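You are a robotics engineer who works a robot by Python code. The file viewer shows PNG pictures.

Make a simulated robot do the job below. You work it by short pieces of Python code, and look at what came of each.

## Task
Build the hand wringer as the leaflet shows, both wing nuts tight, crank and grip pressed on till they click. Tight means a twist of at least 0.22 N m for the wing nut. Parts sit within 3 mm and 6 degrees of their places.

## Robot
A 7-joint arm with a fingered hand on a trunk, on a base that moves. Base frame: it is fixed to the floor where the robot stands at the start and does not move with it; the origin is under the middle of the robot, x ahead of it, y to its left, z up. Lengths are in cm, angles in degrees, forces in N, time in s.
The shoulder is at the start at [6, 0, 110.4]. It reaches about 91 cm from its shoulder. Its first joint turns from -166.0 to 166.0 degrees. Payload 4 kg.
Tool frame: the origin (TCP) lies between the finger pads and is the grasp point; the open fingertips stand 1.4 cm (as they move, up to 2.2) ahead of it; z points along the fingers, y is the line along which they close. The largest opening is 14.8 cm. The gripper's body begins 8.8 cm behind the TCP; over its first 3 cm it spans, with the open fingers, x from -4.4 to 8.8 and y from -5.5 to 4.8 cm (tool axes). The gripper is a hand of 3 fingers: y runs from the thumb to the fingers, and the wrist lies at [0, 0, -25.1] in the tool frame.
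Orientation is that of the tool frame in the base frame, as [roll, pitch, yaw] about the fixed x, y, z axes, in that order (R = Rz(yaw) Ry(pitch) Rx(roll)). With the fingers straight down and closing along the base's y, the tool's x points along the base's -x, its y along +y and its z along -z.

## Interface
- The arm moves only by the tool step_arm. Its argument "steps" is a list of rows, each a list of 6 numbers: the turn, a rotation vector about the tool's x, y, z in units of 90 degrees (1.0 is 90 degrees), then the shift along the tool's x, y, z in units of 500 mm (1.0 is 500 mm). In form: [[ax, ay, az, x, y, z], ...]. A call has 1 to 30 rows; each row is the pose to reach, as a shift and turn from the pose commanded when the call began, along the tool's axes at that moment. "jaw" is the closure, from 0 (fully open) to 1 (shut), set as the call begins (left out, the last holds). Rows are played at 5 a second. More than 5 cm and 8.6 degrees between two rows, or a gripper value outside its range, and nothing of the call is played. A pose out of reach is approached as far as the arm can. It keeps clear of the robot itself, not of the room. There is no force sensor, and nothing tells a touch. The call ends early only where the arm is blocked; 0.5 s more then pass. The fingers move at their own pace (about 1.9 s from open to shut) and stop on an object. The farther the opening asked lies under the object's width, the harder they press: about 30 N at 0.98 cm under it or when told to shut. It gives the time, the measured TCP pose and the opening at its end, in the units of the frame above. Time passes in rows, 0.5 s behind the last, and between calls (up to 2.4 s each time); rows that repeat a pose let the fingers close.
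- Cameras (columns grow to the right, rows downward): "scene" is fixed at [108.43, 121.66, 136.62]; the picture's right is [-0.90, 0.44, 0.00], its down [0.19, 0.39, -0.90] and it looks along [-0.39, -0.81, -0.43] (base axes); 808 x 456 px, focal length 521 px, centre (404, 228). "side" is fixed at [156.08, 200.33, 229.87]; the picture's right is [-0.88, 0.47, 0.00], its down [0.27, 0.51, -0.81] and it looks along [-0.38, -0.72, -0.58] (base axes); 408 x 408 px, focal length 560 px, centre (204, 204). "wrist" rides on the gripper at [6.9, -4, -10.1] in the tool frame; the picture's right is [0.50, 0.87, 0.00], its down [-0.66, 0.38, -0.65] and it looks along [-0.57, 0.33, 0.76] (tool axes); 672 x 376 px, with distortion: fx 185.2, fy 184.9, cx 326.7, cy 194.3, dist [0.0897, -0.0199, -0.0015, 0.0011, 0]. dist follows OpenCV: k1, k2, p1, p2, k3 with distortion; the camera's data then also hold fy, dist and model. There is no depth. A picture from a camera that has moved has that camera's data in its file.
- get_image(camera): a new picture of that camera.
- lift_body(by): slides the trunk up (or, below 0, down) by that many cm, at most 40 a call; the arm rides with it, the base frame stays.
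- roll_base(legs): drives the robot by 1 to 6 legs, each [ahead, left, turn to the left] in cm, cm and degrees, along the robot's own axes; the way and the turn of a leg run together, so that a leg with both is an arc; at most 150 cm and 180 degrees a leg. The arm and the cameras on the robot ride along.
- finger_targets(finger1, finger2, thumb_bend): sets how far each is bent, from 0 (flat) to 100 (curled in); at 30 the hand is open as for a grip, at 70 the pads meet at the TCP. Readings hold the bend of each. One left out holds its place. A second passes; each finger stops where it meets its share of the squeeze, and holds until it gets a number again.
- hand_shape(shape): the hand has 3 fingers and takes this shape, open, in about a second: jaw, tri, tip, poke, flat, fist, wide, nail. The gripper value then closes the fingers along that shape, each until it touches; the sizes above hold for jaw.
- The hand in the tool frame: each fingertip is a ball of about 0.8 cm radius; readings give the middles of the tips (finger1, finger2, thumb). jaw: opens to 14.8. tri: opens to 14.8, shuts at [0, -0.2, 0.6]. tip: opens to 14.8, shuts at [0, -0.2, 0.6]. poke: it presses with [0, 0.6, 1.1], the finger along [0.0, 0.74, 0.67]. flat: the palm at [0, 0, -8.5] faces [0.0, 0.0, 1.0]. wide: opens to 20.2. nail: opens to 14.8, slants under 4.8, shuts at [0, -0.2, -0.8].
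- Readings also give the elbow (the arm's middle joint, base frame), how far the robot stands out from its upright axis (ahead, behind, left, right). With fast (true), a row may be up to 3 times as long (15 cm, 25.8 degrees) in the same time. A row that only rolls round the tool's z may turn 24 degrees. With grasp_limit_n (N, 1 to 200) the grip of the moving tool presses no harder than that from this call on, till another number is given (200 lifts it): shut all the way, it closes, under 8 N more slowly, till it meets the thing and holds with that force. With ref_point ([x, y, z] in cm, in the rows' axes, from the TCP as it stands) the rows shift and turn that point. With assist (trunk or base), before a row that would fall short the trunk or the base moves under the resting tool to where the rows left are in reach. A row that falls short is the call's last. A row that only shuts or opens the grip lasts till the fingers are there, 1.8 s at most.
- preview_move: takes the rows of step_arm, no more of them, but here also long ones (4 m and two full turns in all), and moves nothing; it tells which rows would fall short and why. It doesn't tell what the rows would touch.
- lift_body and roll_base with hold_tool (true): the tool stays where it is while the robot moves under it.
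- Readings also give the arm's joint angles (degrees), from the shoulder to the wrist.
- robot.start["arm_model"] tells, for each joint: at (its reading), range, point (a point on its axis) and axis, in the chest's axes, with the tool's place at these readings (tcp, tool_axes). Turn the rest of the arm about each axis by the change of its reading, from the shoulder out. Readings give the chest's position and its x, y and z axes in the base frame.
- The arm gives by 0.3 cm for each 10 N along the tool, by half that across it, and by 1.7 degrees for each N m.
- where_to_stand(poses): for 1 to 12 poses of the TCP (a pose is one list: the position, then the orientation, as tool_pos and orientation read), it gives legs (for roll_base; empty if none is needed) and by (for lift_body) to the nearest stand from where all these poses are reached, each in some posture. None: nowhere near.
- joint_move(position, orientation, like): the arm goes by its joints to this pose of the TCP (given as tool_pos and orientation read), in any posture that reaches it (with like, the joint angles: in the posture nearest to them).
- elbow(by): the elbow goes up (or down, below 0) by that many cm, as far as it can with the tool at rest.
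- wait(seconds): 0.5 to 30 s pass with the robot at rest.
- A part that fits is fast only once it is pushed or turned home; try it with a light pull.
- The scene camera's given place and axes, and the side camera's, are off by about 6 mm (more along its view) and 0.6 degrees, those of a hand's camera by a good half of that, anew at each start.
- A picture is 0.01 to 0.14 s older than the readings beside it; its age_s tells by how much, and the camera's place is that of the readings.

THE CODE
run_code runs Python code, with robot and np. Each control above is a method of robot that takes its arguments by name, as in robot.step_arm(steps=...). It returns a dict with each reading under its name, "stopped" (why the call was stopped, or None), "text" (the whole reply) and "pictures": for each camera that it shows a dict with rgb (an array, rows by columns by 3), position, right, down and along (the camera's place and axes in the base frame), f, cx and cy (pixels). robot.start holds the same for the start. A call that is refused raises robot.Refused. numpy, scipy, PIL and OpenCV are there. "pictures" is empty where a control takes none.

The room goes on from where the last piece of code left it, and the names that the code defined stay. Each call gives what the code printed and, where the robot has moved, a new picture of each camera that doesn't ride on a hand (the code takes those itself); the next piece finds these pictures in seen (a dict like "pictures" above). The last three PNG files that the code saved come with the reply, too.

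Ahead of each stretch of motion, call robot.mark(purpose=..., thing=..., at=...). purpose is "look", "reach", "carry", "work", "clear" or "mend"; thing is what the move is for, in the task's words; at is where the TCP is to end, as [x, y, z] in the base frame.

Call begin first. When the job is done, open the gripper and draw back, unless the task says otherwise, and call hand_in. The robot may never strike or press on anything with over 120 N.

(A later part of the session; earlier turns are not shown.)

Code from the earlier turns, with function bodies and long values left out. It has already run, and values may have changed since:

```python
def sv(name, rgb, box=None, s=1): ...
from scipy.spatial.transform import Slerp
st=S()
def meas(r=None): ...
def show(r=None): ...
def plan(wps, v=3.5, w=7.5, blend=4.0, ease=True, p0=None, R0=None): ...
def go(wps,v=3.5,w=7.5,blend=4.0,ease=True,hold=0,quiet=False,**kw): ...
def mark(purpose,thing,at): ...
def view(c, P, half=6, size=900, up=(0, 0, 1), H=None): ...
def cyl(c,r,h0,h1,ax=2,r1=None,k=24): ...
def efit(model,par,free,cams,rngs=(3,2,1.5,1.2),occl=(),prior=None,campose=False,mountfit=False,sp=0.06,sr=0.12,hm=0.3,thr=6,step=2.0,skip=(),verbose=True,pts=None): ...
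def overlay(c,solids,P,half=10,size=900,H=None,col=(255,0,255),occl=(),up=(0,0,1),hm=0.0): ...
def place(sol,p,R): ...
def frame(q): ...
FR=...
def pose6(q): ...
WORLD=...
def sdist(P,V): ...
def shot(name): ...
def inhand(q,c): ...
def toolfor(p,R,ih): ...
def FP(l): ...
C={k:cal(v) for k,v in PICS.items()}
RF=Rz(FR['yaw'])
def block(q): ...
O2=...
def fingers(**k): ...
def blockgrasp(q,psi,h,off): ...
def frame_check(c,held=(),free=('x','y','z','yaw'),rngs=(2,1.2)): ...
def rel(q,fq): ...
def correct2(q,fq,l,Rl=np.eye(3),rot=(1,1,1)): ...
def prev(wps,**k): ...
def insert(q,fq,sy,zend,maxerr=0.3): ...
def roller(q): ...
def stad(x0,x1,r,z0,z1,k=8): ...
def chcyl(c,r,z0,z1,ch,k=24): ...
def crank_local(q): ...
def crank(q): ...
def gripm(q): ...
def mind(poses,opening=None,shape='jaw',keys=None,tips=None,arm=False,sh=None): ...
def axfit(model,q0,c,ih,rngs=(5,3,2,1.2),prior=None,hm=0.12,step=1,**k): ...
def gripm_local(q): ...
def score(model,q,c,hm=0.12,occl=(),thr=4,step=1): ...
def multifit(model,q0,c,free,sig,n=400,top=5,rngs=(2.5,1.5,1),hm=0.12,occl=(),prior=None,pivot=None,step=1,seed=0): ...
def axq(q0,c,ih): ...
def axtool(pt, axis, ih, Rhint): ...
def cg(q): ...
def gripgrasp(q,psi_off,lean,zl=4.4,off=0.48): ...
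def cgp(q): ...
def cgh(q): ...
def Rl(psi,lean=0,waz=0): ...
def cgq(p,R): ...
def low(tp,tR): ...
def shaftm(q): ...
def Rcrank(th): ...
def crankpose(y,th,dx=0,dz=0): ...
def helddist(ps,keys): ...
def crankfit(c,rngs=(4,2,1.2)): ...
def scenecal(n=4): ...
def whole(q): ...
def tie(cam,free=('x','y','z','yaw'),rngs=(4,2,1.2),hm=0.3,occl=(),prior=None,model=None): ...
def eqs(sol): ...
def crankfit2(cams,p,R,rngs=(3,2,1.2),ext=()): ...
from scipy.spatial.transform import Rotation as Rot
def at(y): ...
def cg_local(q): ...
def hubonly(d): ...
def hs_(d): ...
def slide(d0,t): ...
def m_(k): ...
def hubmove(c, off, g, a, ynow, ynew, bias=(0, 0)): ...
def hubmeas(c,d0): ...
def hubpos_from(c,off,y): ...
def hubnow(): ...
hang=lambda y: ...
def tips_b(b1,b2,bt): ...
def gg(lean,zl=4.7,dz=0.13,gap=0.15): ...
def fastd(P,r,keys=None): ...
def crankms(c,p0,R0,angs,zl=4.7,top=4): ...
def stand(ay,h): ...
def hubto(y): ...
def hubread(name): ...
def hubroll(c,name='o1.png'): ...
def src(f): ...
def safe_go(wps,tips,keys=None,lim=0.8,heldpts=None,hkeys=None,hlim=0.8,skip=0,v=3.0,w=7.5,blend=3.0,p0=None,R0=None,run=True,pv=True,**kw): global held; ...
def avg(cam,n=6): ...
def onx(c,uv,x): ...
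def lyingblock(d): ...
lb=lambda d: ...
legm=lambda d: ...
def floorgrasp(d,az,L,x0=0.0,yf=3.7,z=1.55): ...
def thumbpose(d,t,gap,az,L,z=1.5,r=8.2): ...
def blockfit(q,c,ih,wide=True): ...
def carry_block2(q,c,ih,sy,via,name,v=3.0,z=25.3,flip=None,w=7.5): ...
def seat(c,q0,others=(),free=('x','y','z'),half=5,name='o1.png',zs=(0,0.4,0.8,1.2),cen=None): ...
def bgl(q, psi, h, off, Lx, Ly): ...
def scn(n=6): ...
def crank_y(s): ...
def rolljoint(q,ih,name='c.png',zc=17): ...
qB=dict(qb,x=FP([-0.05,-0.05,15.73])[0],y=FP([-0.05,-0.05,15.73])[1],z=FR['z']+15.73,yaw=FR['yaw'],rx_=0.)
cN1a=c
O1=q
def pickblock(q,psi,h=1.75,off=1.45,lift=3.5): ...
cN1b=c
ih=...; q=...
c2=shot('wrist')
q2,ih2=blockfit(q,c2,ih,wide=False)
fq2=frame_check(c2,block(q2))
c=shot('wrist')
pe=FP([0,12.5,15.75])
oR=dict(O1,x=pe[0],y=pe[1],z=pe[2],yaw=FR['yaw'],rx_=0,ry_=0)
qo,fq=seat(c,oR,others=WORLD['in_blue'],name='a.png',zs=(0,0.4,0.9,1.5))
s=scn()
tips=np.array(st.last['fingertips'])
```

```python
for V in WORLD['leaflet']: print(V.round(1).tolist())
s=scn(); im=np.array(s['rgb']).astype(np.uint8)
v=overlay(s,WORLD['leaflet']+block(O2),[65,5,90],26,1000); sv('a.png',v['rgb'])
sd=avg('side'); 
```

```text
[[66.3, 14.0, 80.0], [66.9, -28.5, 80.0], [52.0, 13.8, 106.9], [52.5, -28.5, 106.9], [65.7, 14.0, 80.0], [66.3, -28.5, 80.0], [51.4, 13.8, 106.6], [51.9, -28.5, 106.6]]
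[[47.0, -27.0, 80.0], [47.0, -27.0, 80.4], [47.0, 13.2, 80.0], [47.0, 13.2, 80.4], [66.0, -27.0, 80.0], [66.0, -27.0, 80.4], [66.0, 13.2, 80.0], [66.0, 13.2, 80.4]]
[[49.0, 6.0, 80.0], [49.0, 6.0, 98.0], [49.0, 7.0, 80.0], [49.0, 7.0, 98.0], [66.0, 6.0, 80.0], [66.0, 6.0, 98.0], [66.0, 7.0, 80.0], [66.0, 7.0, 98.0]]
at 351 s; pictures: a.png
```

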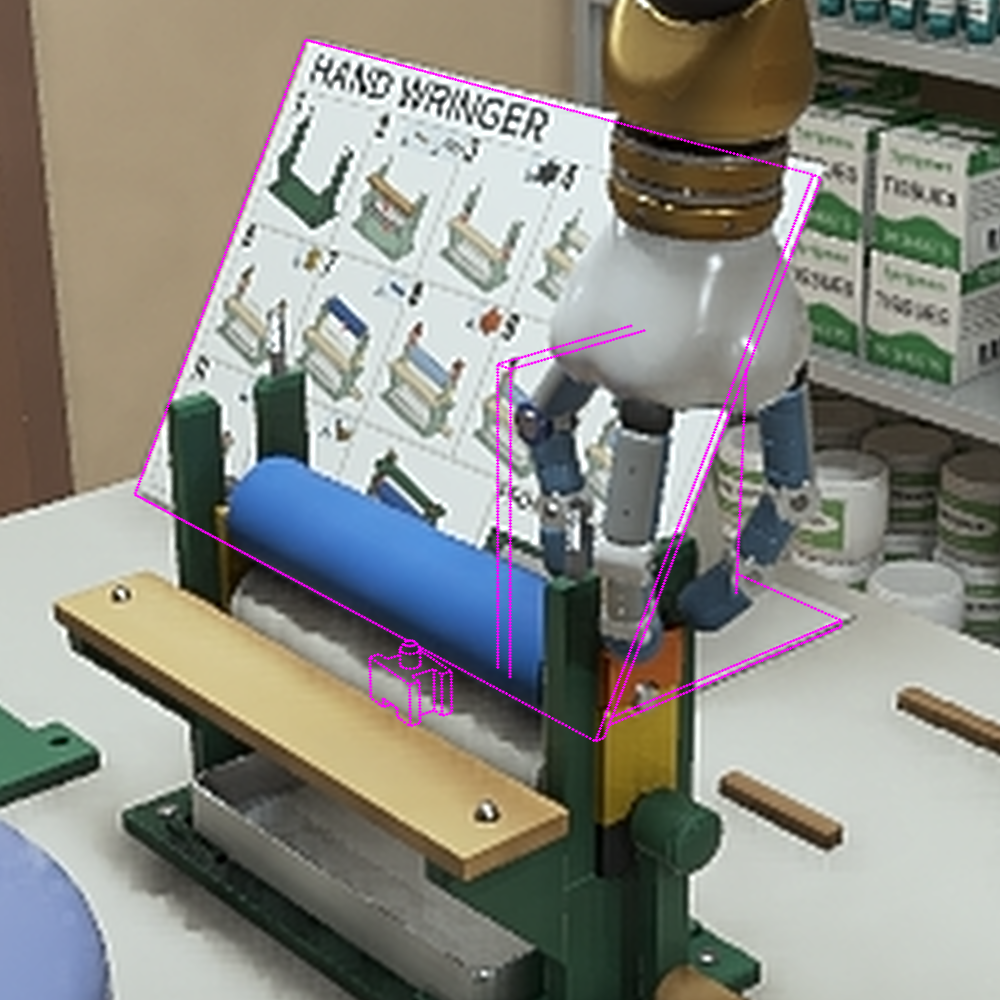

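```python
WORLD['leaflet'][2]=np.array([[x,y,z] for y in (6,7) for x,z in ((49,80),(65.7,80),(56.1,98),(49,98))],float)
pg,Rg=blockgrasp(O2,O2['yaw'],1.75,1.45)
print([mind([(pg+[0,0,dz],Rg) for dz in (0,2,4,8,12,16,20)],tips=tips,keys=[k],arm=True) for k in ('leaflet','frame','in_blue','table','spr2','nut2')])
sl=Slerp([0,1],Rot.from_matrix([st.R,Rg]))
wps=[(st.p+[0,0,7.5],st.R),(np.array([76.5,26,109]),sl(0.25).as_matrix()),(np.array([70.0,10,102]),sl(0.85).as_matrix()),(pg+[0,0,13],Rg),(pg+[0,0,4.5],Rg)]
ps=plan(wps,v=4.0,blend=4)
for k in ['frame','in_blue','in_oR','org2','nut2','leaflet']: print(k,mind(ps[3:],tips=tips,keys=[k],arm=True),mind(ps[:3],tips=tips,keys=[k],arm=True))
prev(wps,v=4.0,blend=4)
```

```text
[(1.73, 'leaflet', 'f1mid'), (1.28, 'frame', 'thumbdistal'), (4.86, 'in_blue', 'thumbknuckle'), (0.86, 'table', 'f1distal'), (7.96, 'spr2', 'f2knuckle'), (3.68, 'nut2', 'f2mid')]
frame (2.45, 'frame', 'thumbknuckle') (1.0, 'frame', 'f1distal')
in_blue (4.78, 'in_blue', 'thumbknuckle') (2.82, 'in_blue', 'thumbdistal')
in_oR (7.68, 'in_oR', 'f2distal') (2.22, 'in_oR', 'f2distal')
org2 (2.51, 'org2', 'f1distal') (30.58, 'org2', 'thumbdistal')
nut2 (5.87, 'nut2', 'f2distal') (24.07, 'nut2', 'thumbdistal')
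leaflet (3.84, 'leaflet', 'f1mid') (21.22, 'leaflet', 'camera')
every row is in reach
at 351 s; pictures: scene, side
```

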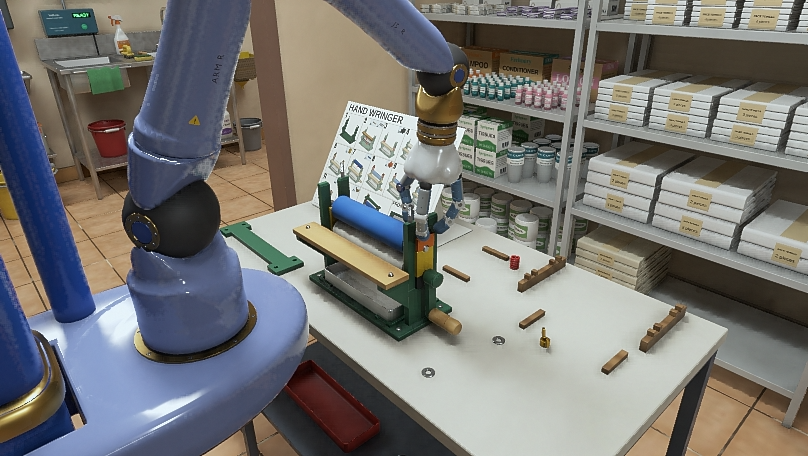

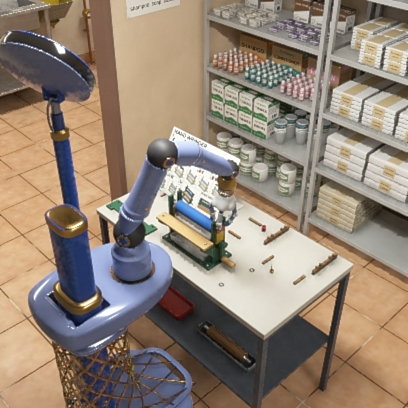

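```python
wps[0]=(st.p+[0,0,8.5],st.R); wps[1]=(np.array([76.0,26,109.5]),wps[1][1]); wps[2]=(np.array([69.0,10,103]),wps[2][1])
mark('reach','orange block',pg)
safe_go(wps,tips,lim=0.8,v=4.0,blend=4)
c=shot('wrist'); cN2a=c
q=efit(block,O2,['x','y','yaw'],[c],rngs=(6,4,2,1.2),step=1,thr=4,hm=0.1)
sv('a.png',overlay(c,block(q),[q['x'],q['y'],81.5],5,900,hm=0.1)['rgb'])
sv('b.png',c['rgb'][::-1,::-1],s=2)
```

```text
18 rows; hand (0.97, 'frame', 'f1distal') held None
every row is in reach
t=355.6 T-pos [69.82  4.91 87.32] err [ 0.24 -0.14  0.47] rot err [-0.1  0.  -0. ] open 3.77 bend [64.0, 64.0, 52.0] J [7.8, 57.4, 50.5, 86.8, -48.8, 59.5, 60.3] stopped: None
x=70.995(0.01) y=5.050(0.01) yaw=83.908(0.28)
   wrist 335 med|e|=0.20
at 356 s; pictures: scene, side, a.png, b.png
```

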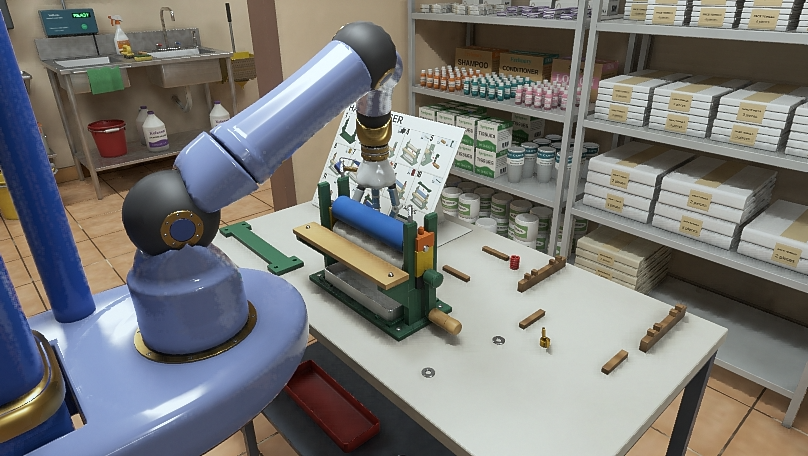

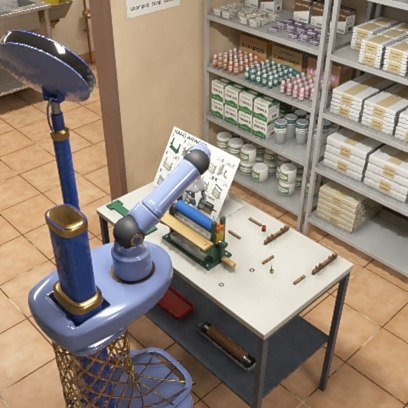

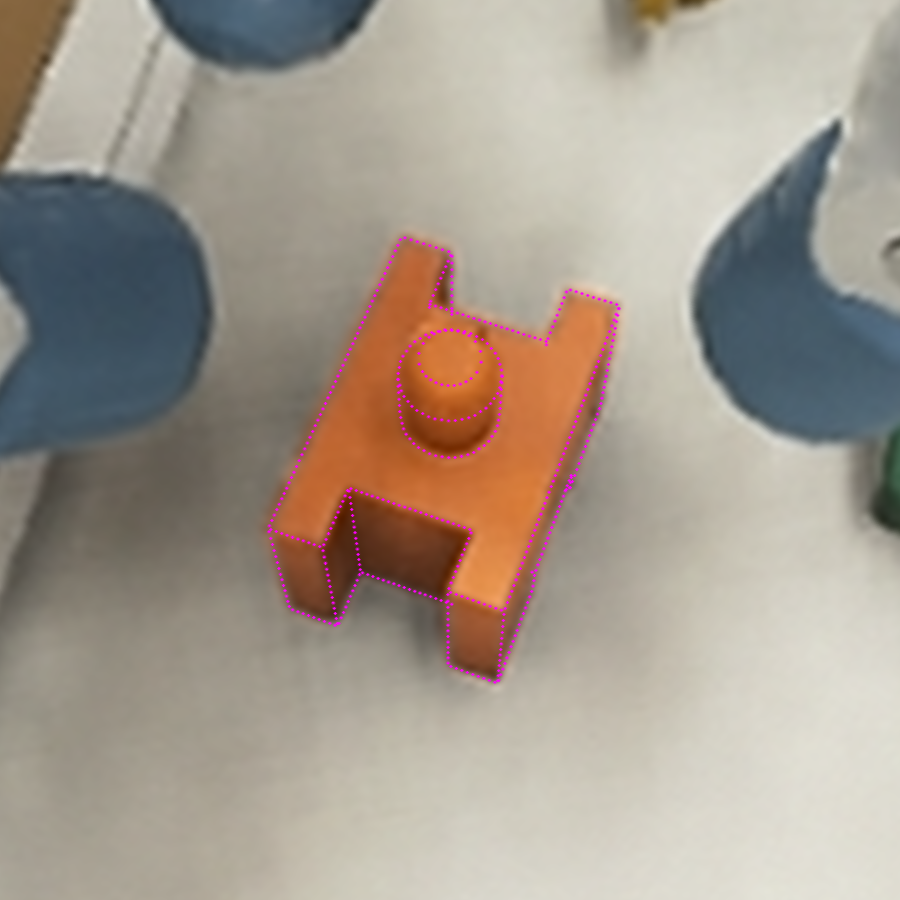

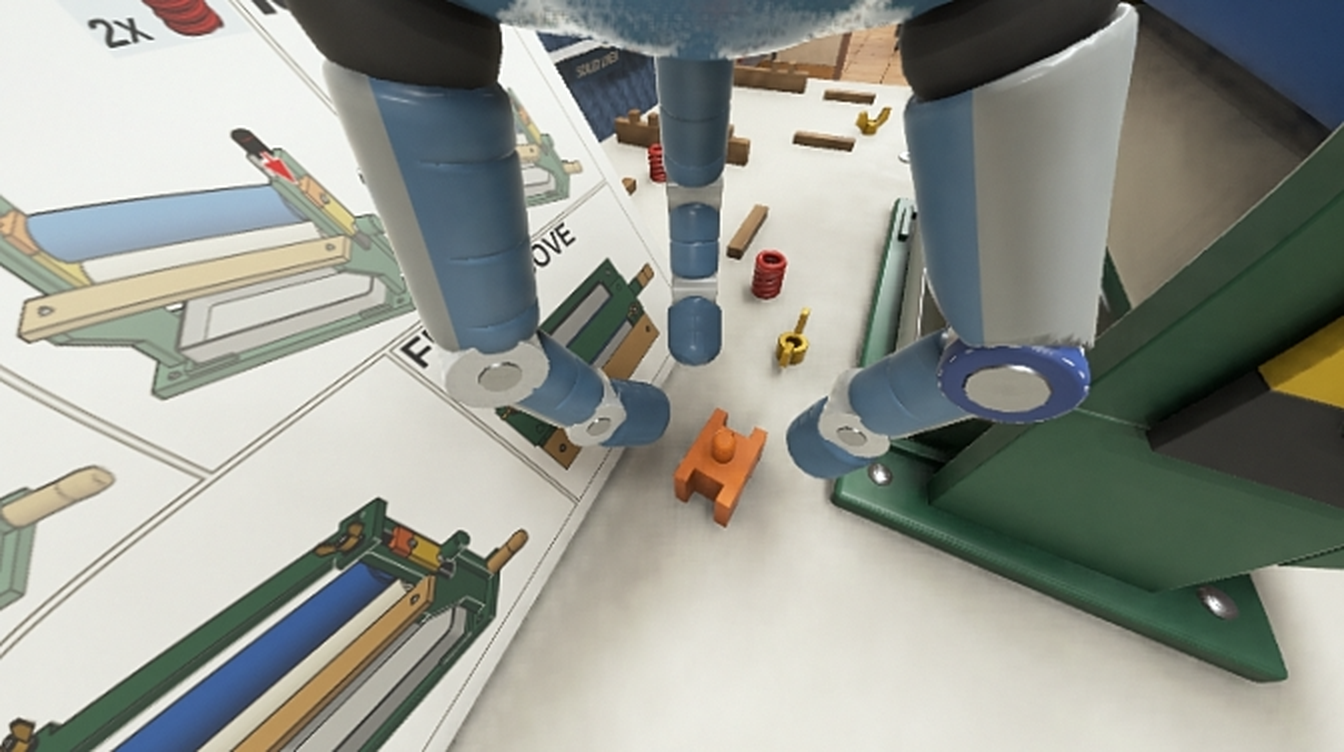

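```python
O2=q; print(c['tool'][0]-st.p)
def pickblock(q,psi,e,h=1.75,off=1.45):
    pg,Rg=blockgrasp(q,psi,h,off)
    tips=np.array(st.last['fingertips'])
    print('clear',mind([(pg,Rg)],tips=tips,keys=['table','frame','leaflet']), np.min([sdist(np.array(tips)@Rg.T+pg,V) for V in block(q)],0).round(2)-0.8)
    go([(pg-e,Rg)],v=1.6,grasp_limit_n=16); print('off target',(meas()[0]-pg).round(2))
    fingers(finger1=70,finger2=70,thumb_bend=66)
    st.last=robot.wait(seconds=0.5); show(); print(st.last['fingertips'])
    c0=shot('wrist'); ih=inhand(q,c0)
    return c0,ih
e=np.clip(c['tool'][0]-st.p,-0.15,0.15)*0.8
c0,ih=pickblock(O2,O2['yaw'],e)
q,ih=blockfit(O2,c0,ih); cN2b=c0
sv('a.png',overlay(c0,block(q),[q['x'],q['y'],81.5],4,700,hm=0.1)['rgb'])
sv('b.png',c0['rgb'][::-1,::-1],s=2)
```

```text
[ 0.17  -0.203  0.478]
clear (0.86, 'table', 'f1distal') [0.28 0.25 0.51]
t=356.8 T-pos [69.64  5.22 82.45] err [ 0.21 -0.1   0.22] rot err [ 0.1 -0.1  0.1] open 3.77 bend [64.0, 64.0, 52.0] J [6.8, 62.0, 47.8, 86.5, -52.1, 55.7, 62.5] stopped: None
off target [0.09 0.02 0.1 ]
t=358.1 T-pos [69.64  5.08 82.6 ] err [ 0.2  -0.24  0.37] rot err [-0.  -0.   0.1] open 2.23 bend [68.0, 68.0, 62.0] J [6.8, 61.9, 47.8, 86.5, -52.1, 55.7, 62.5] stopped: None
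[[0.92, 0.6, 0.75], [-0.84, 0.65, 0.76], [0.11, -3.04, 0.88]]
t=358.6 T-pos [69.65  5.08 82.62] err [ 0.21 -0.25  0.39] rot err [-0.  -0.1  0.1] open 2.23 bend [69.0, 69.0, 61.0] J [6.8, 61.9, 47.9, 86.4, -52.0, 55.9, 62.4] stopped: None
[[0.77, 0.34, 0.72], [-0.8, 0.5, 0.66], [0.0, -3.18, 1.01]]
0.52 {'x': -0.2, 'y': 0.05, 'z': 0.11, 'a': 2.57, 'b': -0.39, 'g': 0.21}
0.52 {'x': -0.2, 'y': 0.05, 'z': 0.11, 'a': 2.55, 'b': -0.39, 'g': 0.21}
0.52 {'x': -0.2, 'y': 0.05, 'z': 0.11, 'a': 2.54, 'b': -0.39, 'g': 0.21}
x=-0.199(0.02) y=0.053(0.01) z=0.114(0.04) a=2.538(0.37) b=-0.397(0.42) g=0.205(0.23)
   wrist 387 med|e|=0.22 
in hand [ 0.05 -1.31  2.51] [-177.3    0.4  179.9]
at 359 s; pictures: scene, side, a.png, b.png
```

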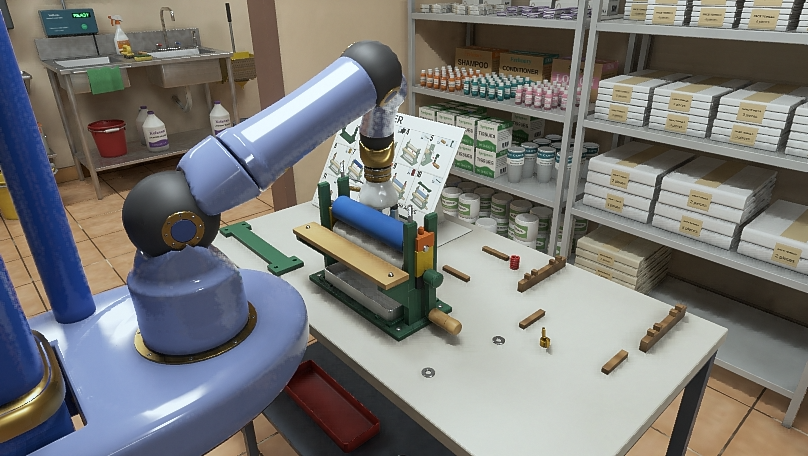

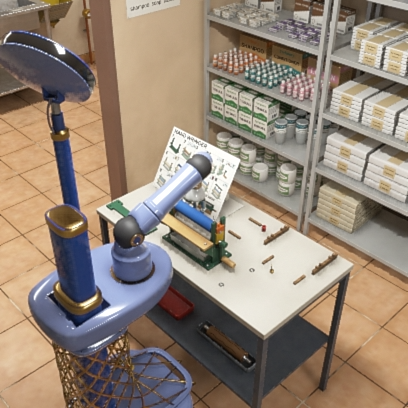

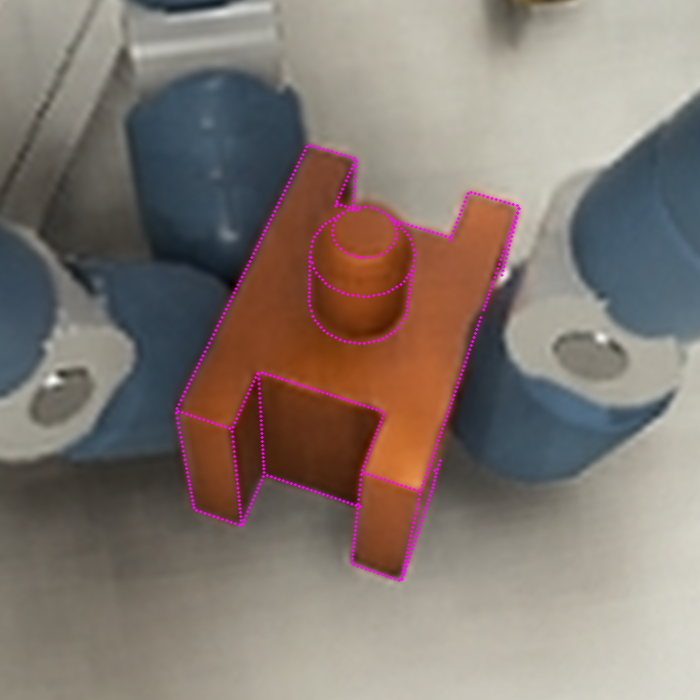

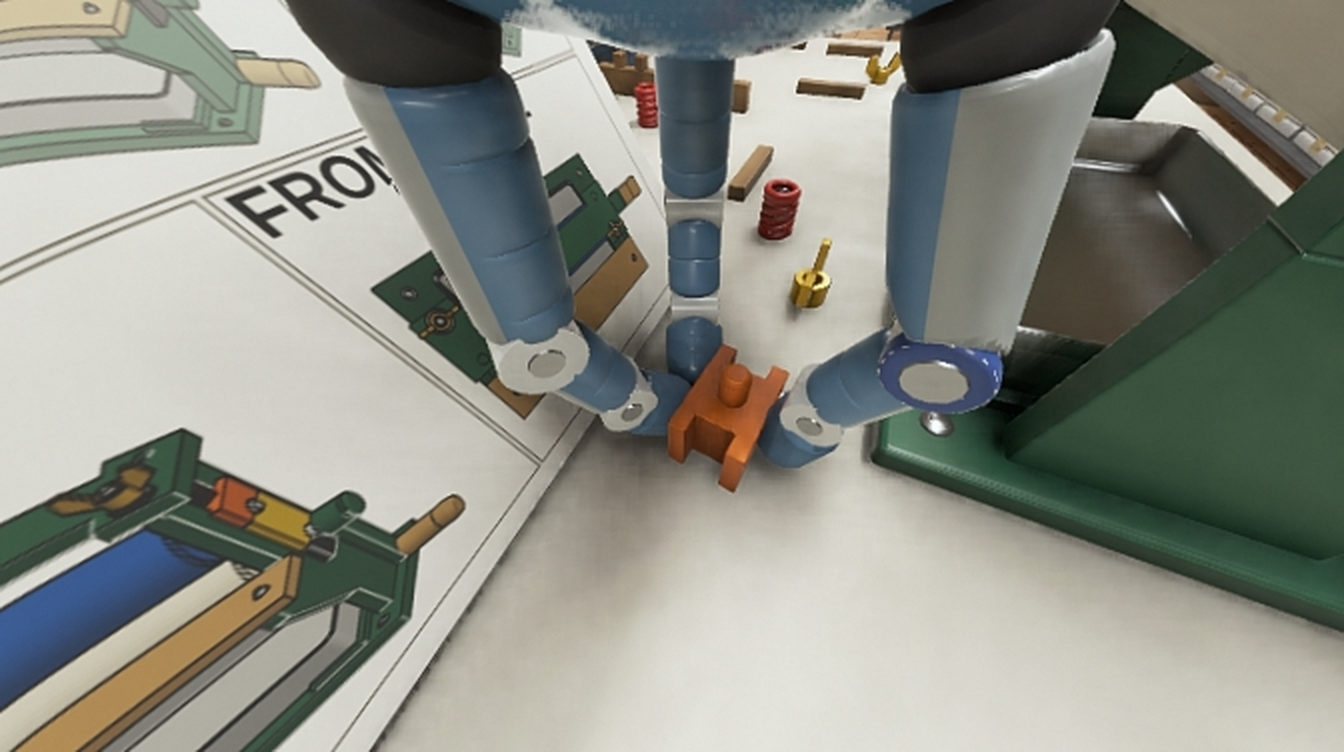

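```python
WORLD.pop('org2',None)
mark('carry','orange block',FP([0,-11.1,19.9]))
go([(st.p+[0,0,4.0],st.R)],v=2.0); print(st.last['fingertips'])
c=shot('wrist'); q,ih=blockfit(q,c,ih,wide=False)
sv('b.png',overlay(c,block(q),pose6(q)[0]+[0,0,1.5],4,700,hm=0.1)['rgb'])
if abs(ih[0][2]-2.5)<0.3 and abs(ih[0][1]+1.3)<0.5:
    tp,tR=toolfor(FP([0,-12.5,25.3]),RF,ih); sl=Slerp([0,1],Rot.from_matrix([st.R,tR]))
    r_=carry_block2(q,c,ih,-1,[([69.7,4.5,97],sl(0.15).as_matrix()),([72,5,107.5],sl(0.6).as_matrix()),([77,7,110.7],sl(0.9).as_matrix())],'wrist',v=3.2,flip=0)
    if r_: q,c,ih,fq=r_
```

```text
t=359.4 T-pos [69.55  5.17 86.52] err [ 0.11 -0.16  0.29] rot err [-0.  -0.   0.1] open 2.24 bend [69.0, 69.0, 61.0] J [7.8, 57.9, 49.8, 86.6, -48.8, 59.0, 60.8] stopped: None
[[0.77, 0.34, 0.72], [-0.85, 0.46, 0.68], [0.0, -3.18, 1.01]]
0.51 {'x': -0.01, 'y': -0.03, 'z': -0.01, 'a': 1.71, 'b': 0.88, 'g': 0.41}
0.51 {'x': -0.01, 'y': -0.03, 'z': -0.01, 'a': 1.72, 'b': 0.87, 'g': 0.41}
0.51 {'x': -0.01, 'y': -0.03, 'z': -0.01, 'a': 1.73, 'b': 0.86, 'g': 0.41}
x=-0.008(0.02) y=-0.034(0.01) z=-0.012(0.04) a=1.704(0.35) b=0.879(0.55) g=0.395(0.22)
   wrist 395 med|e|=0.22 
in hand [ 0.08 -1.31  2.52] [-175.6   -0.4  179.5]
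16 rows; hand (2.67, 'frame', 'f1distal') held (1.33, 'frame', 15)
every row is in reach
t=362.9 T-pos [ 82.84   9.05 108.03] err [0.22 0.03 0.28] rot err [-0.3 -0.2  0.3] open 2.22 bend [69.0, 69.0, 61.0] J [24.4, 11.4, 52.8, 107.5, -5.0, 64.2, 119.5] stopped: None
[[0.77, 0.34, 0.72], [-0.69, 0.45, 0.72], [0.0, -3.18, 1.01]]
0.46 {'x': -0.01, 'y': -0.0, 'z': 0.01, 'a': 0.3, 'b': -0.15, 'g': 0.12}
0.46 {'x': -0.01, 'y': 0.0, 'z': 0.01, 'a': 0.32, 'b': -0.15, 'g': 0.12}
0.46 {'x': -0.01, 'y': -0.0, 'z': 0.01, 'a': 0.3, 'b': -0.15, 'g': 0.12}
x=-0.007(0.02) y=-0.000(0.01) z=0.010(0.04) a=0.351(0.35) b=-0.168(0.59) g=0.092(0.29)
   wrist 369 med|e|=0.20 
in hand [ 0.08 -1.3   2.51] [-175.3   -0.3  179.4]
x=82.303(0.01) y=19.938(0.01) z=79.995(0.02) yaw=0.579(0.04)
   wrist 510 med|e|=0.34 
(array([  0.331, -12.401,  25.596]), array([ 0.074, -0.485,  0.47 ]))
at 363 s; pictures: scene, side, b.png, a.png
```

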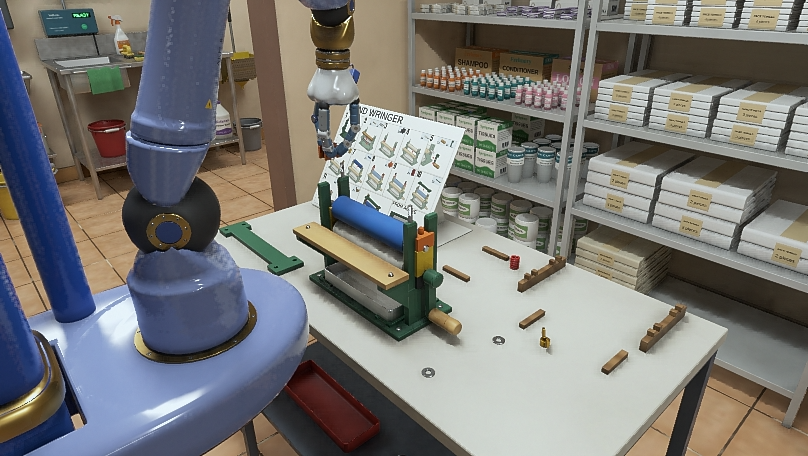

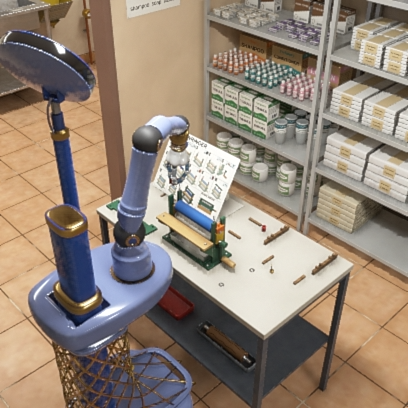

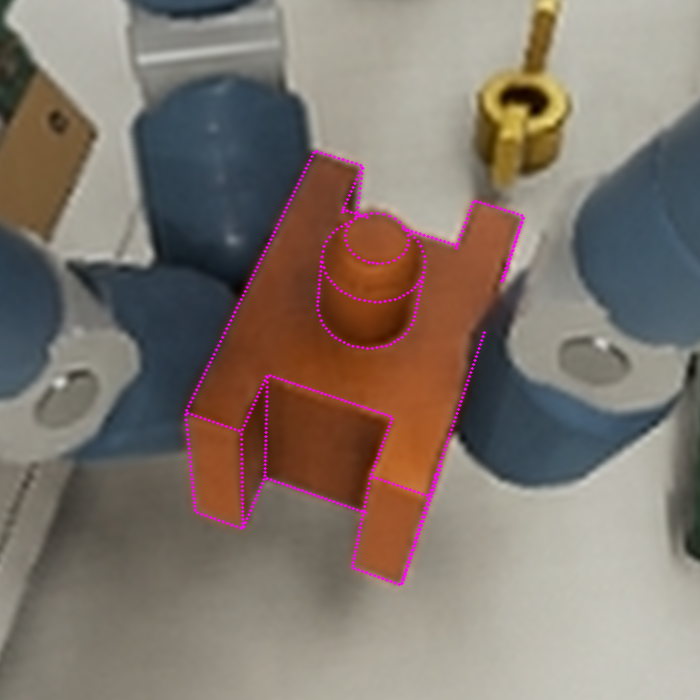

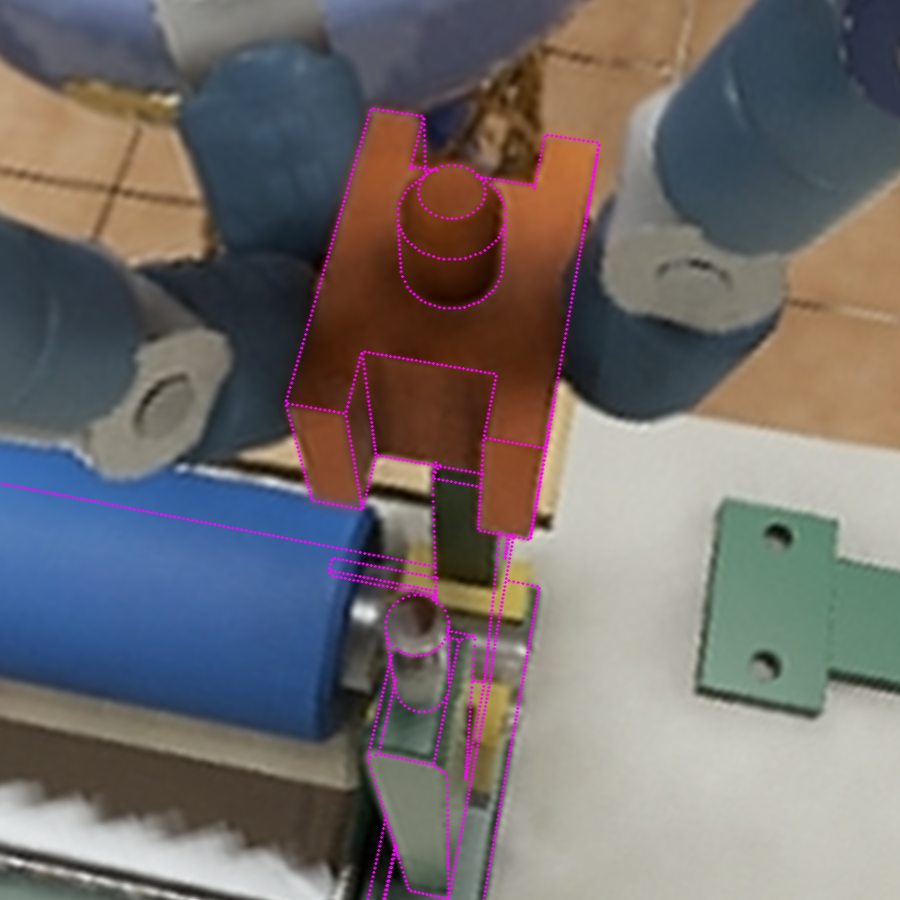

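```python
cBr1=c
tips=np.array(st.last['fingertips'])
for zb in (17.2,17.4,17.6):
    tp,tR=toolfor(FP([0,-12.5,zb]),RF,ih)
    print(zb,tp.round(2),mind([(tp,tR)],tips=tips,keys=['in_blue']),mind([(tp,tR)],tips=tips_b(64,64,52),keys=['in_blue']),mind([(tp,tR)],tips=tips,keys=['frame']),mind([(tp,tR)],tips=tips_b(64,64,52),keys=['frame']))
tp,tR=correct2(q,fq,[0,-12.5,21.8],np.eye(3))
go([(tp+[0,0,1.7],tR),(tp,tR),(tp+[0,0,-2.0],tR)],v=0.8,blend=0,ease=False); print(st.last['fingertips'])
e=meas()[0]-st.p
if e[2]<0.5 and not st.last['stopped']:
    go([([tp[0],tp[1]-0.12,tp[2]-21.8+17.5],None)],v=1.3); print(st.last['fingertips'])
c2=shot('wrist'); q2,ih2=blockfit(q,c2,ih,wide=False); fq2=frame_check(c2,block(q2)); print(rel(q2,fq2))
sv('a.png',overlay(c2,block(q2)+frame(fq2),FP([0,-12.5,19]),5,900)['rgb'])
```

```text
17.2 [82.63  9.02 99.63] (-0.06, 'in_blue', 'f1distal') (0.31, 'in_blue', 'f1distal') (0.47, 'frame', 'f1distal') (0.95, 'frame', 'f2distal')
17.4 [82.63  9.02 99.83] (0.13, 'in_blue', 'f1distal') (0.48, 'in_blue', 'f1distal') (0.47, 'frame', 'f1distal') (0.95, 'frame', 'f2distal')
17.6 [ 82.63   9.02 100.03] (0.33, 'in_blue', 'f1distal') (0.66, 'in_blue', 'f1distal') (0.47, 'frame', 'f1distal') (0.95, 'frame', 'f2distal')
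t=364.9 T-pos [ 82.63   8.91 102.28] err [ 0.31 -0.01  0.33] rot err [-0.2 -0.2  0.3] open 2.22 bend [69.0, 69.0, 61.0] J [22.3, 17.2, 52.3, 113.3, -11.6, 54.4, 125.0] stopped: None
[[0.9, 0.33, 0.49], [-0.69, 0.45, 0.72], [0.0, -3.18, 1.01]]
t=365.6 T-pos [82.64  9.01 99.99] err [0.33 0.21 0.34] rot err [-0.2 -0.2  0.3] open 2.22 bend [69.0, 69.0, 61.0] J [20.4, 19.5, 50.5, 115.3, -13.8, 50.8, 126.8] stopped: None
[[0.9, 0.33, 0.49], [-0.69, 0.45, 0.72], [0.0, -3.18, 1.01]]
0.26 {'x': -0.05, 'y': 0.03, 'z': 0.13, 'a': 0.52, 'b': 0.65, 'g': 0.54}
0.24 {'x': -0.29, 'y': -0.09, 'z': 0.45, 'a': -2.22, 'b': 0.06, 'g': 2.4}
0.24 {'x': -0.29, 'y': -0.09, 'z': 0.45, 'a': -2.3, 'b': 0.21, 'g': 2.38}
x=-0.021(0.05) y=0.034(0.02) z=0.100(0.06) a=0.500(0.70) b=0.500(0.60) g=0.476(0.44)
   wrist 268 med|e|=0.37 
in hand [ 0.11 -1.27  2.41] [-174.7   -0.7  178.9]
x=82.352(0.01) y=20.004(0.01) z=79.972(0.01) yaw=0.531(0.03)
   wrist 818 med|e|=0.29 
(array([ -0.015, -12.53 ,  17.689]), array([0.538, 0.591, 0.528]))
at 366 s; pictures: scene, side, a.png
```

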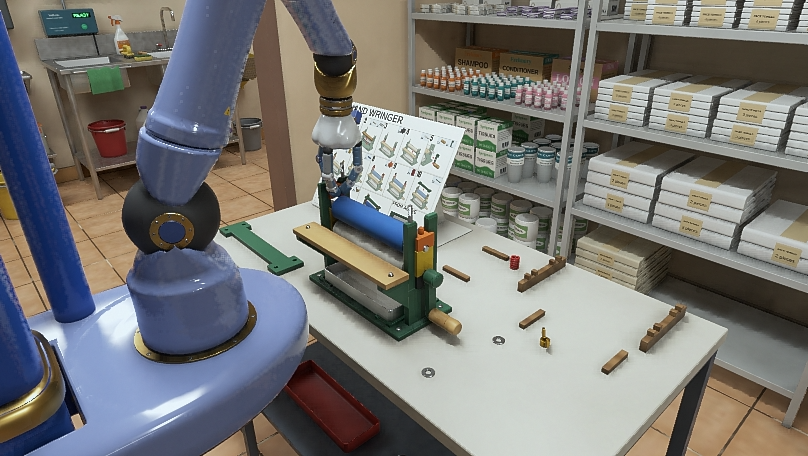

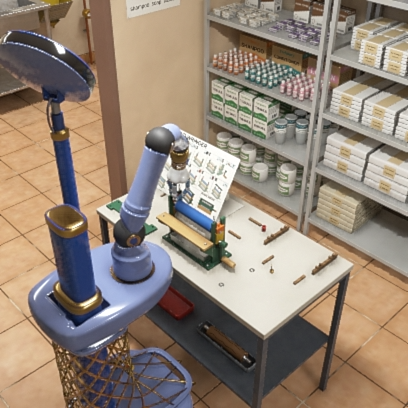

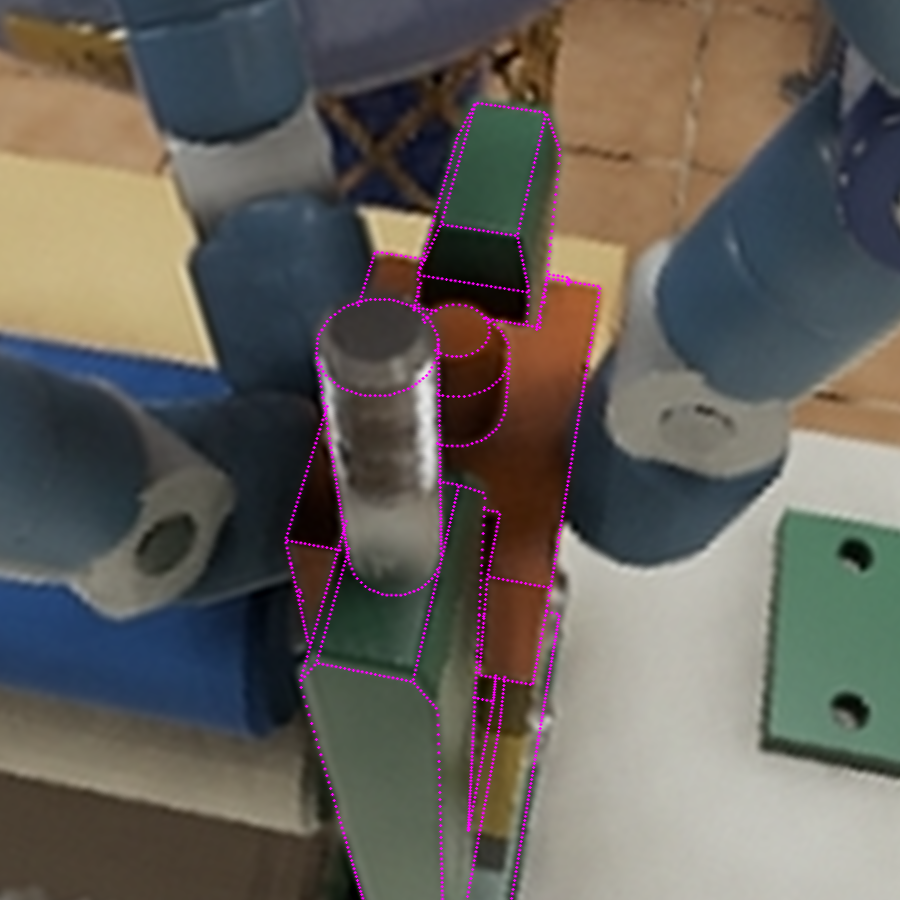

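```python
mark('clear','orange block',st.p+[0,0,8])
fingers(finger1=64,finger2=64,thumb_bend=52)
c=shot('wrist')
pe=FP([0,-12.5,15.75]); oL=dict(O1,x=pe[0],y=pe[1],z=pe[2],yaw=FR['yaw'],rx_=0,ry_=0)
qo,fq=seat(c,oL,others=WORLD['in_blue'],name='a.png',zs=(0,0.4,0.9,1.5))
s=scn(); sv('b.png',overlay(s,block(oL),FP([0,-12.5,17]),5,800,occl=eqs(WORLD['frame']+WORLD['in_blue']))['rgb'])
```

```text
t=366.9 T-pos [82.51  8.86 99.98] err [0.19 0.06 0.33] rot err [-0.2 -0.1  0.2] open 3.97 bend [64.0, 64.0, 52.0] J [20.3, 19.5, 50.4, 115.3, -13.9, 50.7, 126.9] stopped: None
[[1.74, 0.98, 0.72], [-1.57, 0.87, 0.69], [-0.05, -4.28, 0.7]]
x=82.327(0.01) y=20.015(0.01) z=80.038(0.01) yaw=0.509(0.03)
   wrist 857 med|e|=0.29 
[(0.37, [0.01, -12.49, 15.85]), (0.37, [0.01, -12.49, 15.85]), (0.24, [-0.0, -12.5, 16.52]), (0.21, [0.03, -12.5, 17.04])]
at 367 s; pictures: scene, side, a.png, b.png
```

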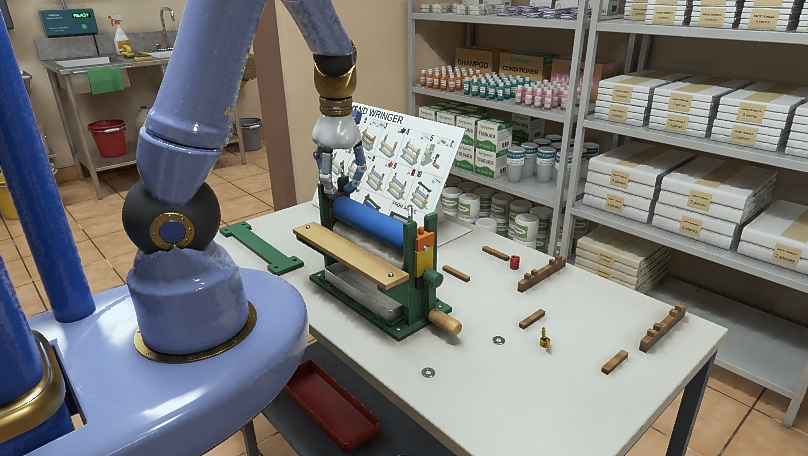

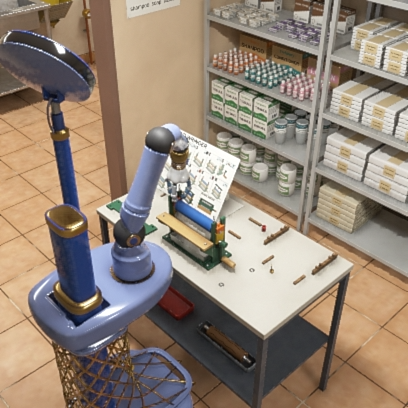

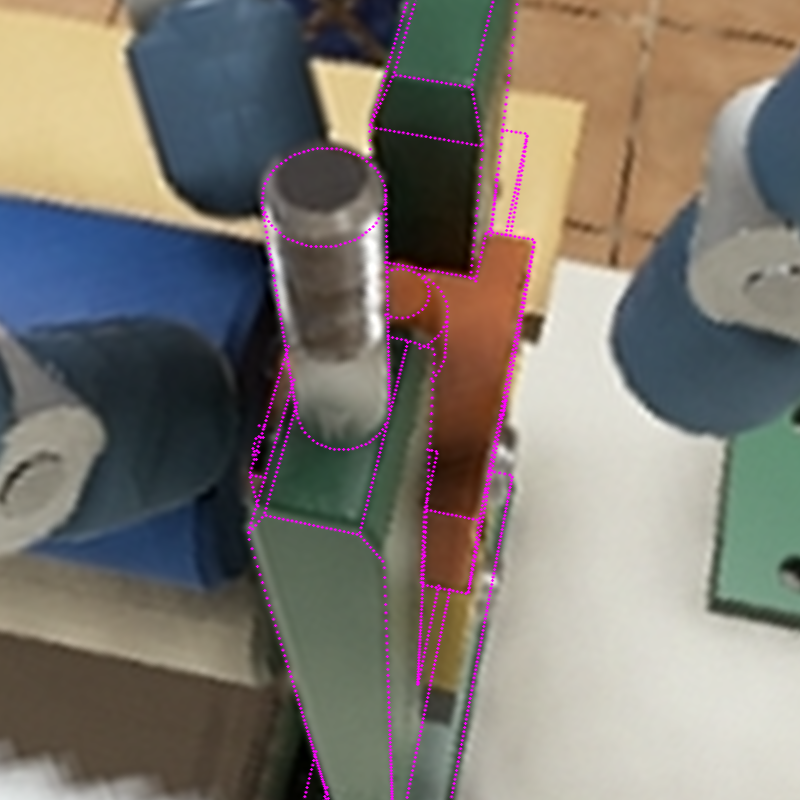

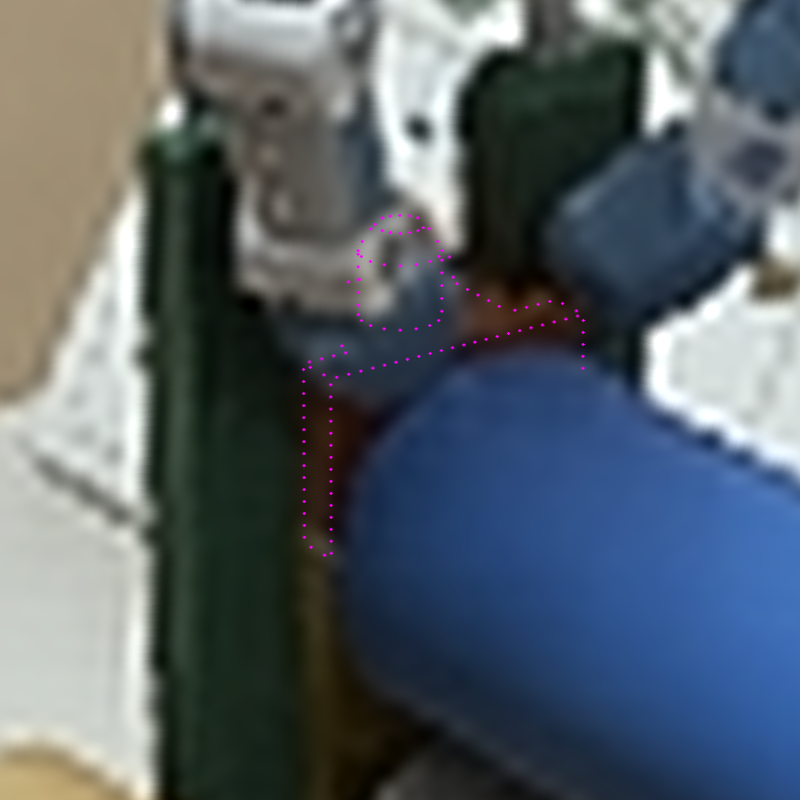

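```python
WORLD['in_oL']=block(oL)
def mont(views,name,cols=None):
    ims=[np.asarray(v['rgb'] if isinstance(v,dict) else v).astype(np.uint8) for v in views]; cols=cols or len(ims)
    while len(ims)%cols: ims.append(np.zeros_like(ims[0]))
    sv(name,np.vstack([np.hstack(ims[i:i+cols]) for i in range(0,len(ims),cols)]))
def spring(q): 
    p,R=pose6(q); return place([cyl((0,0),q['r'],0,q['H'],k=24)],p,R)
S2=dict(x=69.0,y=19.05,z=80.0,yaw=0,r=1.0,H=2.7)
S2=efit(spring,S2,['x','y','r','H'],[cN2a,cN2b],rngs=(3,2,1.2),step=0.7,thr=6,hm=0.1)
mont([overlay(cc,spring(S2),[S2['x'],S2['y'],81.4],2.5,500,hm=0.1) for cc in (cN2a,cN2b)]+[view(cc,[71.8,14.4,81],2.5,500) for cc in (cN2a,cN2b)]+[view(cc,[70.5,51.3,81],2.8,500) for cc in (cN1a,cN1b)],'a.png',3)
print([k for k in C.keys()])
```

```text
x=68.816(0.01) y=19.389(0.05) r=1.004(0.01) H=2.593(0.03)
   wrist 99 med|e|=0.23 
   wrist 122 med|e|=0.20 
['w0', 'b1', 'b2', 'b2r', 'b3', 'b4', 'b5', 'b6', 'b7', 'b8', 'd1', 'd2', 'f1', 'f2', 'f3', 'f4', 'f5', 'f6', 'f7', 'f8', 'g1', 'g2', 'g3', 'g4', 'g5', 'g6', 'g7', 'g8', 'h1', 'h2', 'h3', 'h4', 'h5', 'h6', 'h7', 'k1', 'k2', 'k3', 'k4', 'k5', 'k6', 'k7', 'k8', 'k9', 'k10', 'k11', 'k12', 'k13', 'k14', 'r1', 'r2', 'r3', 'r4', 'r5', 'r6', 'r7', 'r8', 'p1', 'p2', 'p3', 'p4', 'p5', 'p6', 'p7_0', 'p7_1', 'p7_2', 'm0', 'm1', 'm2', 'm3', 'm4', 'm5', 'm6', 'm7', 'm8', 'tmp', 'm9', 'm10', 'm11', 'm12', 'n1', 'n2', 'n3', 'n4', 'n5', 'n6', 'n7', 'n8', 'n9', 'n10', 'n11', 'n12', 'n13', 'n14', 'y1', 'y1g', 'y1l', 'y1c', 'l1', 'l2', 'l3', 'l4', 'l5', 'l6', 'l6b', 'l7', 'l8', 'l9', 'l10', 'l11', 'y1b', 'y1i', 'y1r', 'y2', 'y2g', 'y2l', 'y2c', 'y2r', 'd0', 'd3', 'b1_', 'wrist']
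at 367 s; pictures: a.png
```

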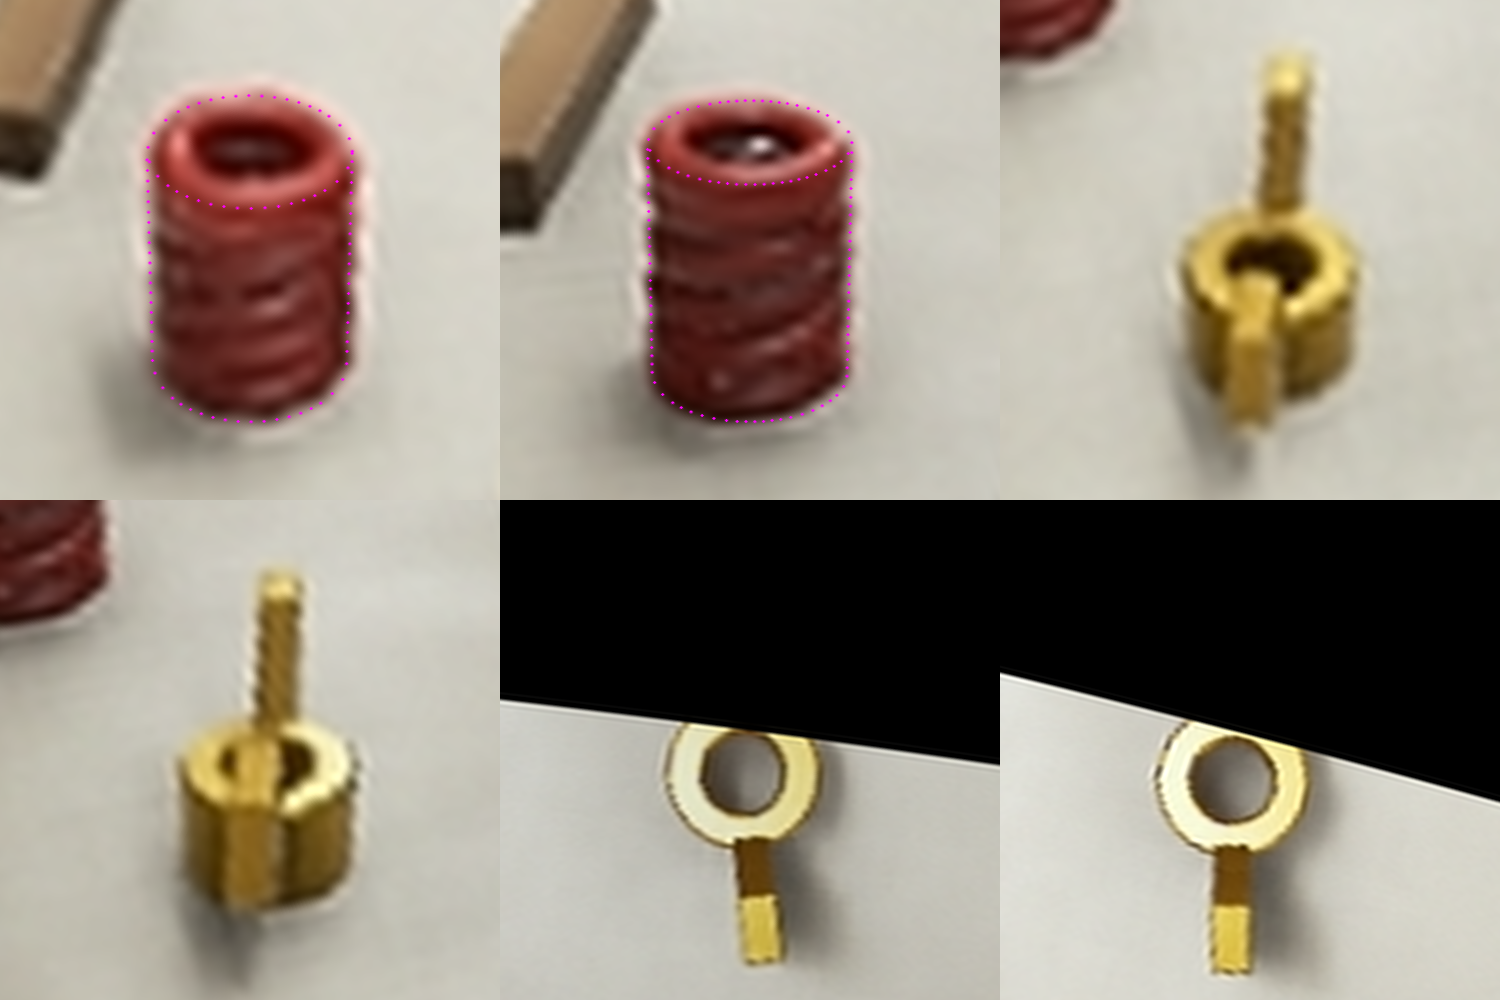

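```python
WORLD['spr2']=spring(S2)
tips=np.array(st.last['fingertips'])
for psi in (-40,-20,0,20,40,60,90):
    pg,Rg=blockgrasp(S2,psi,1.85,1.2)
    print(psi,[mind([(pg+[0,0,dz],Rg) for dz in (0,2,4,8,12,16,20)],tips=tips,keys=[k],arm=True) for k in ('leaflet','frame','in_blue','sticks','nut2')])
print(WORLD['nut2'][0].min(0),WORLD['nut2'][0].max(0))
```

```text
-40 [(1.09, 'leaflet', 'thumbmid'), (2.57, 'frame', 'f2mid'), (4.49, 'in_blue', 'f2knuckle'), (19.83, 'sticks', 'f1knuckle'), (2.42, 'nut2', 'f2mid')]
-20 [(1.52, 'leaflet', 'thumbdistal'), (2.85, 'frame', 'f2mid'), (4.82, 'in_blue', 'f2knuckle'), (20.47, 'sticks', 'f1knuckle'), (1.43, 'nut2', 'thumbdistal')]
0 [(0.59, 'leaflet', 'camera'), (3.51, 'frame', 'f2mid'), (5.79, 'in_blue', 'f2knuckle'), (21.7, 'sticks', 'f1knuckle'), (0.21, 'nut2', 'thumbdistal')]
20 [(1.35, 'leaflet', 'camera'), (4.52, 'frame', 'f2mid'), (7.27, 'in_blue', 'f2knuckle'), (20.59, 'sticks', 'f2knuckle'), (-0.47, 'nut2', 'thumbdistal')]
40 [(3.25, 'leaflet', 'camera'), (3.73, 'frame', 'thumbdistal'), (6.82, 'in_blue', 'thumbknuckle'), (19.92, 'sticks', 'f2knuckle'), (-0.46, 'nut2', 'thumbdistal')]
60 [(2.32, 'leaflet', 'f1knuckle'), (2.99, 'frame', 'thumbdistal'), (5.68, 'in_blue', 'thumbknuckle'), (19.94, 'sticks', 'f2knuckle'), (0.3, 'nut2', 'thumbdistal')]
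90 [(0.81, 'leaflet', 'f1mid'), (2.57, 'frame', 'thumbdistal'), (4.99, 'in_blue', 'thumbknuckle'), (21.15, 'sticks', 'f2knuckle'), (1.99, 'nut2', 'thumbdistal')]
[69.6 12.2 80. ] [74.  16.6 82.2]
at 367 s; pictures: none, as the robot has not moved
```

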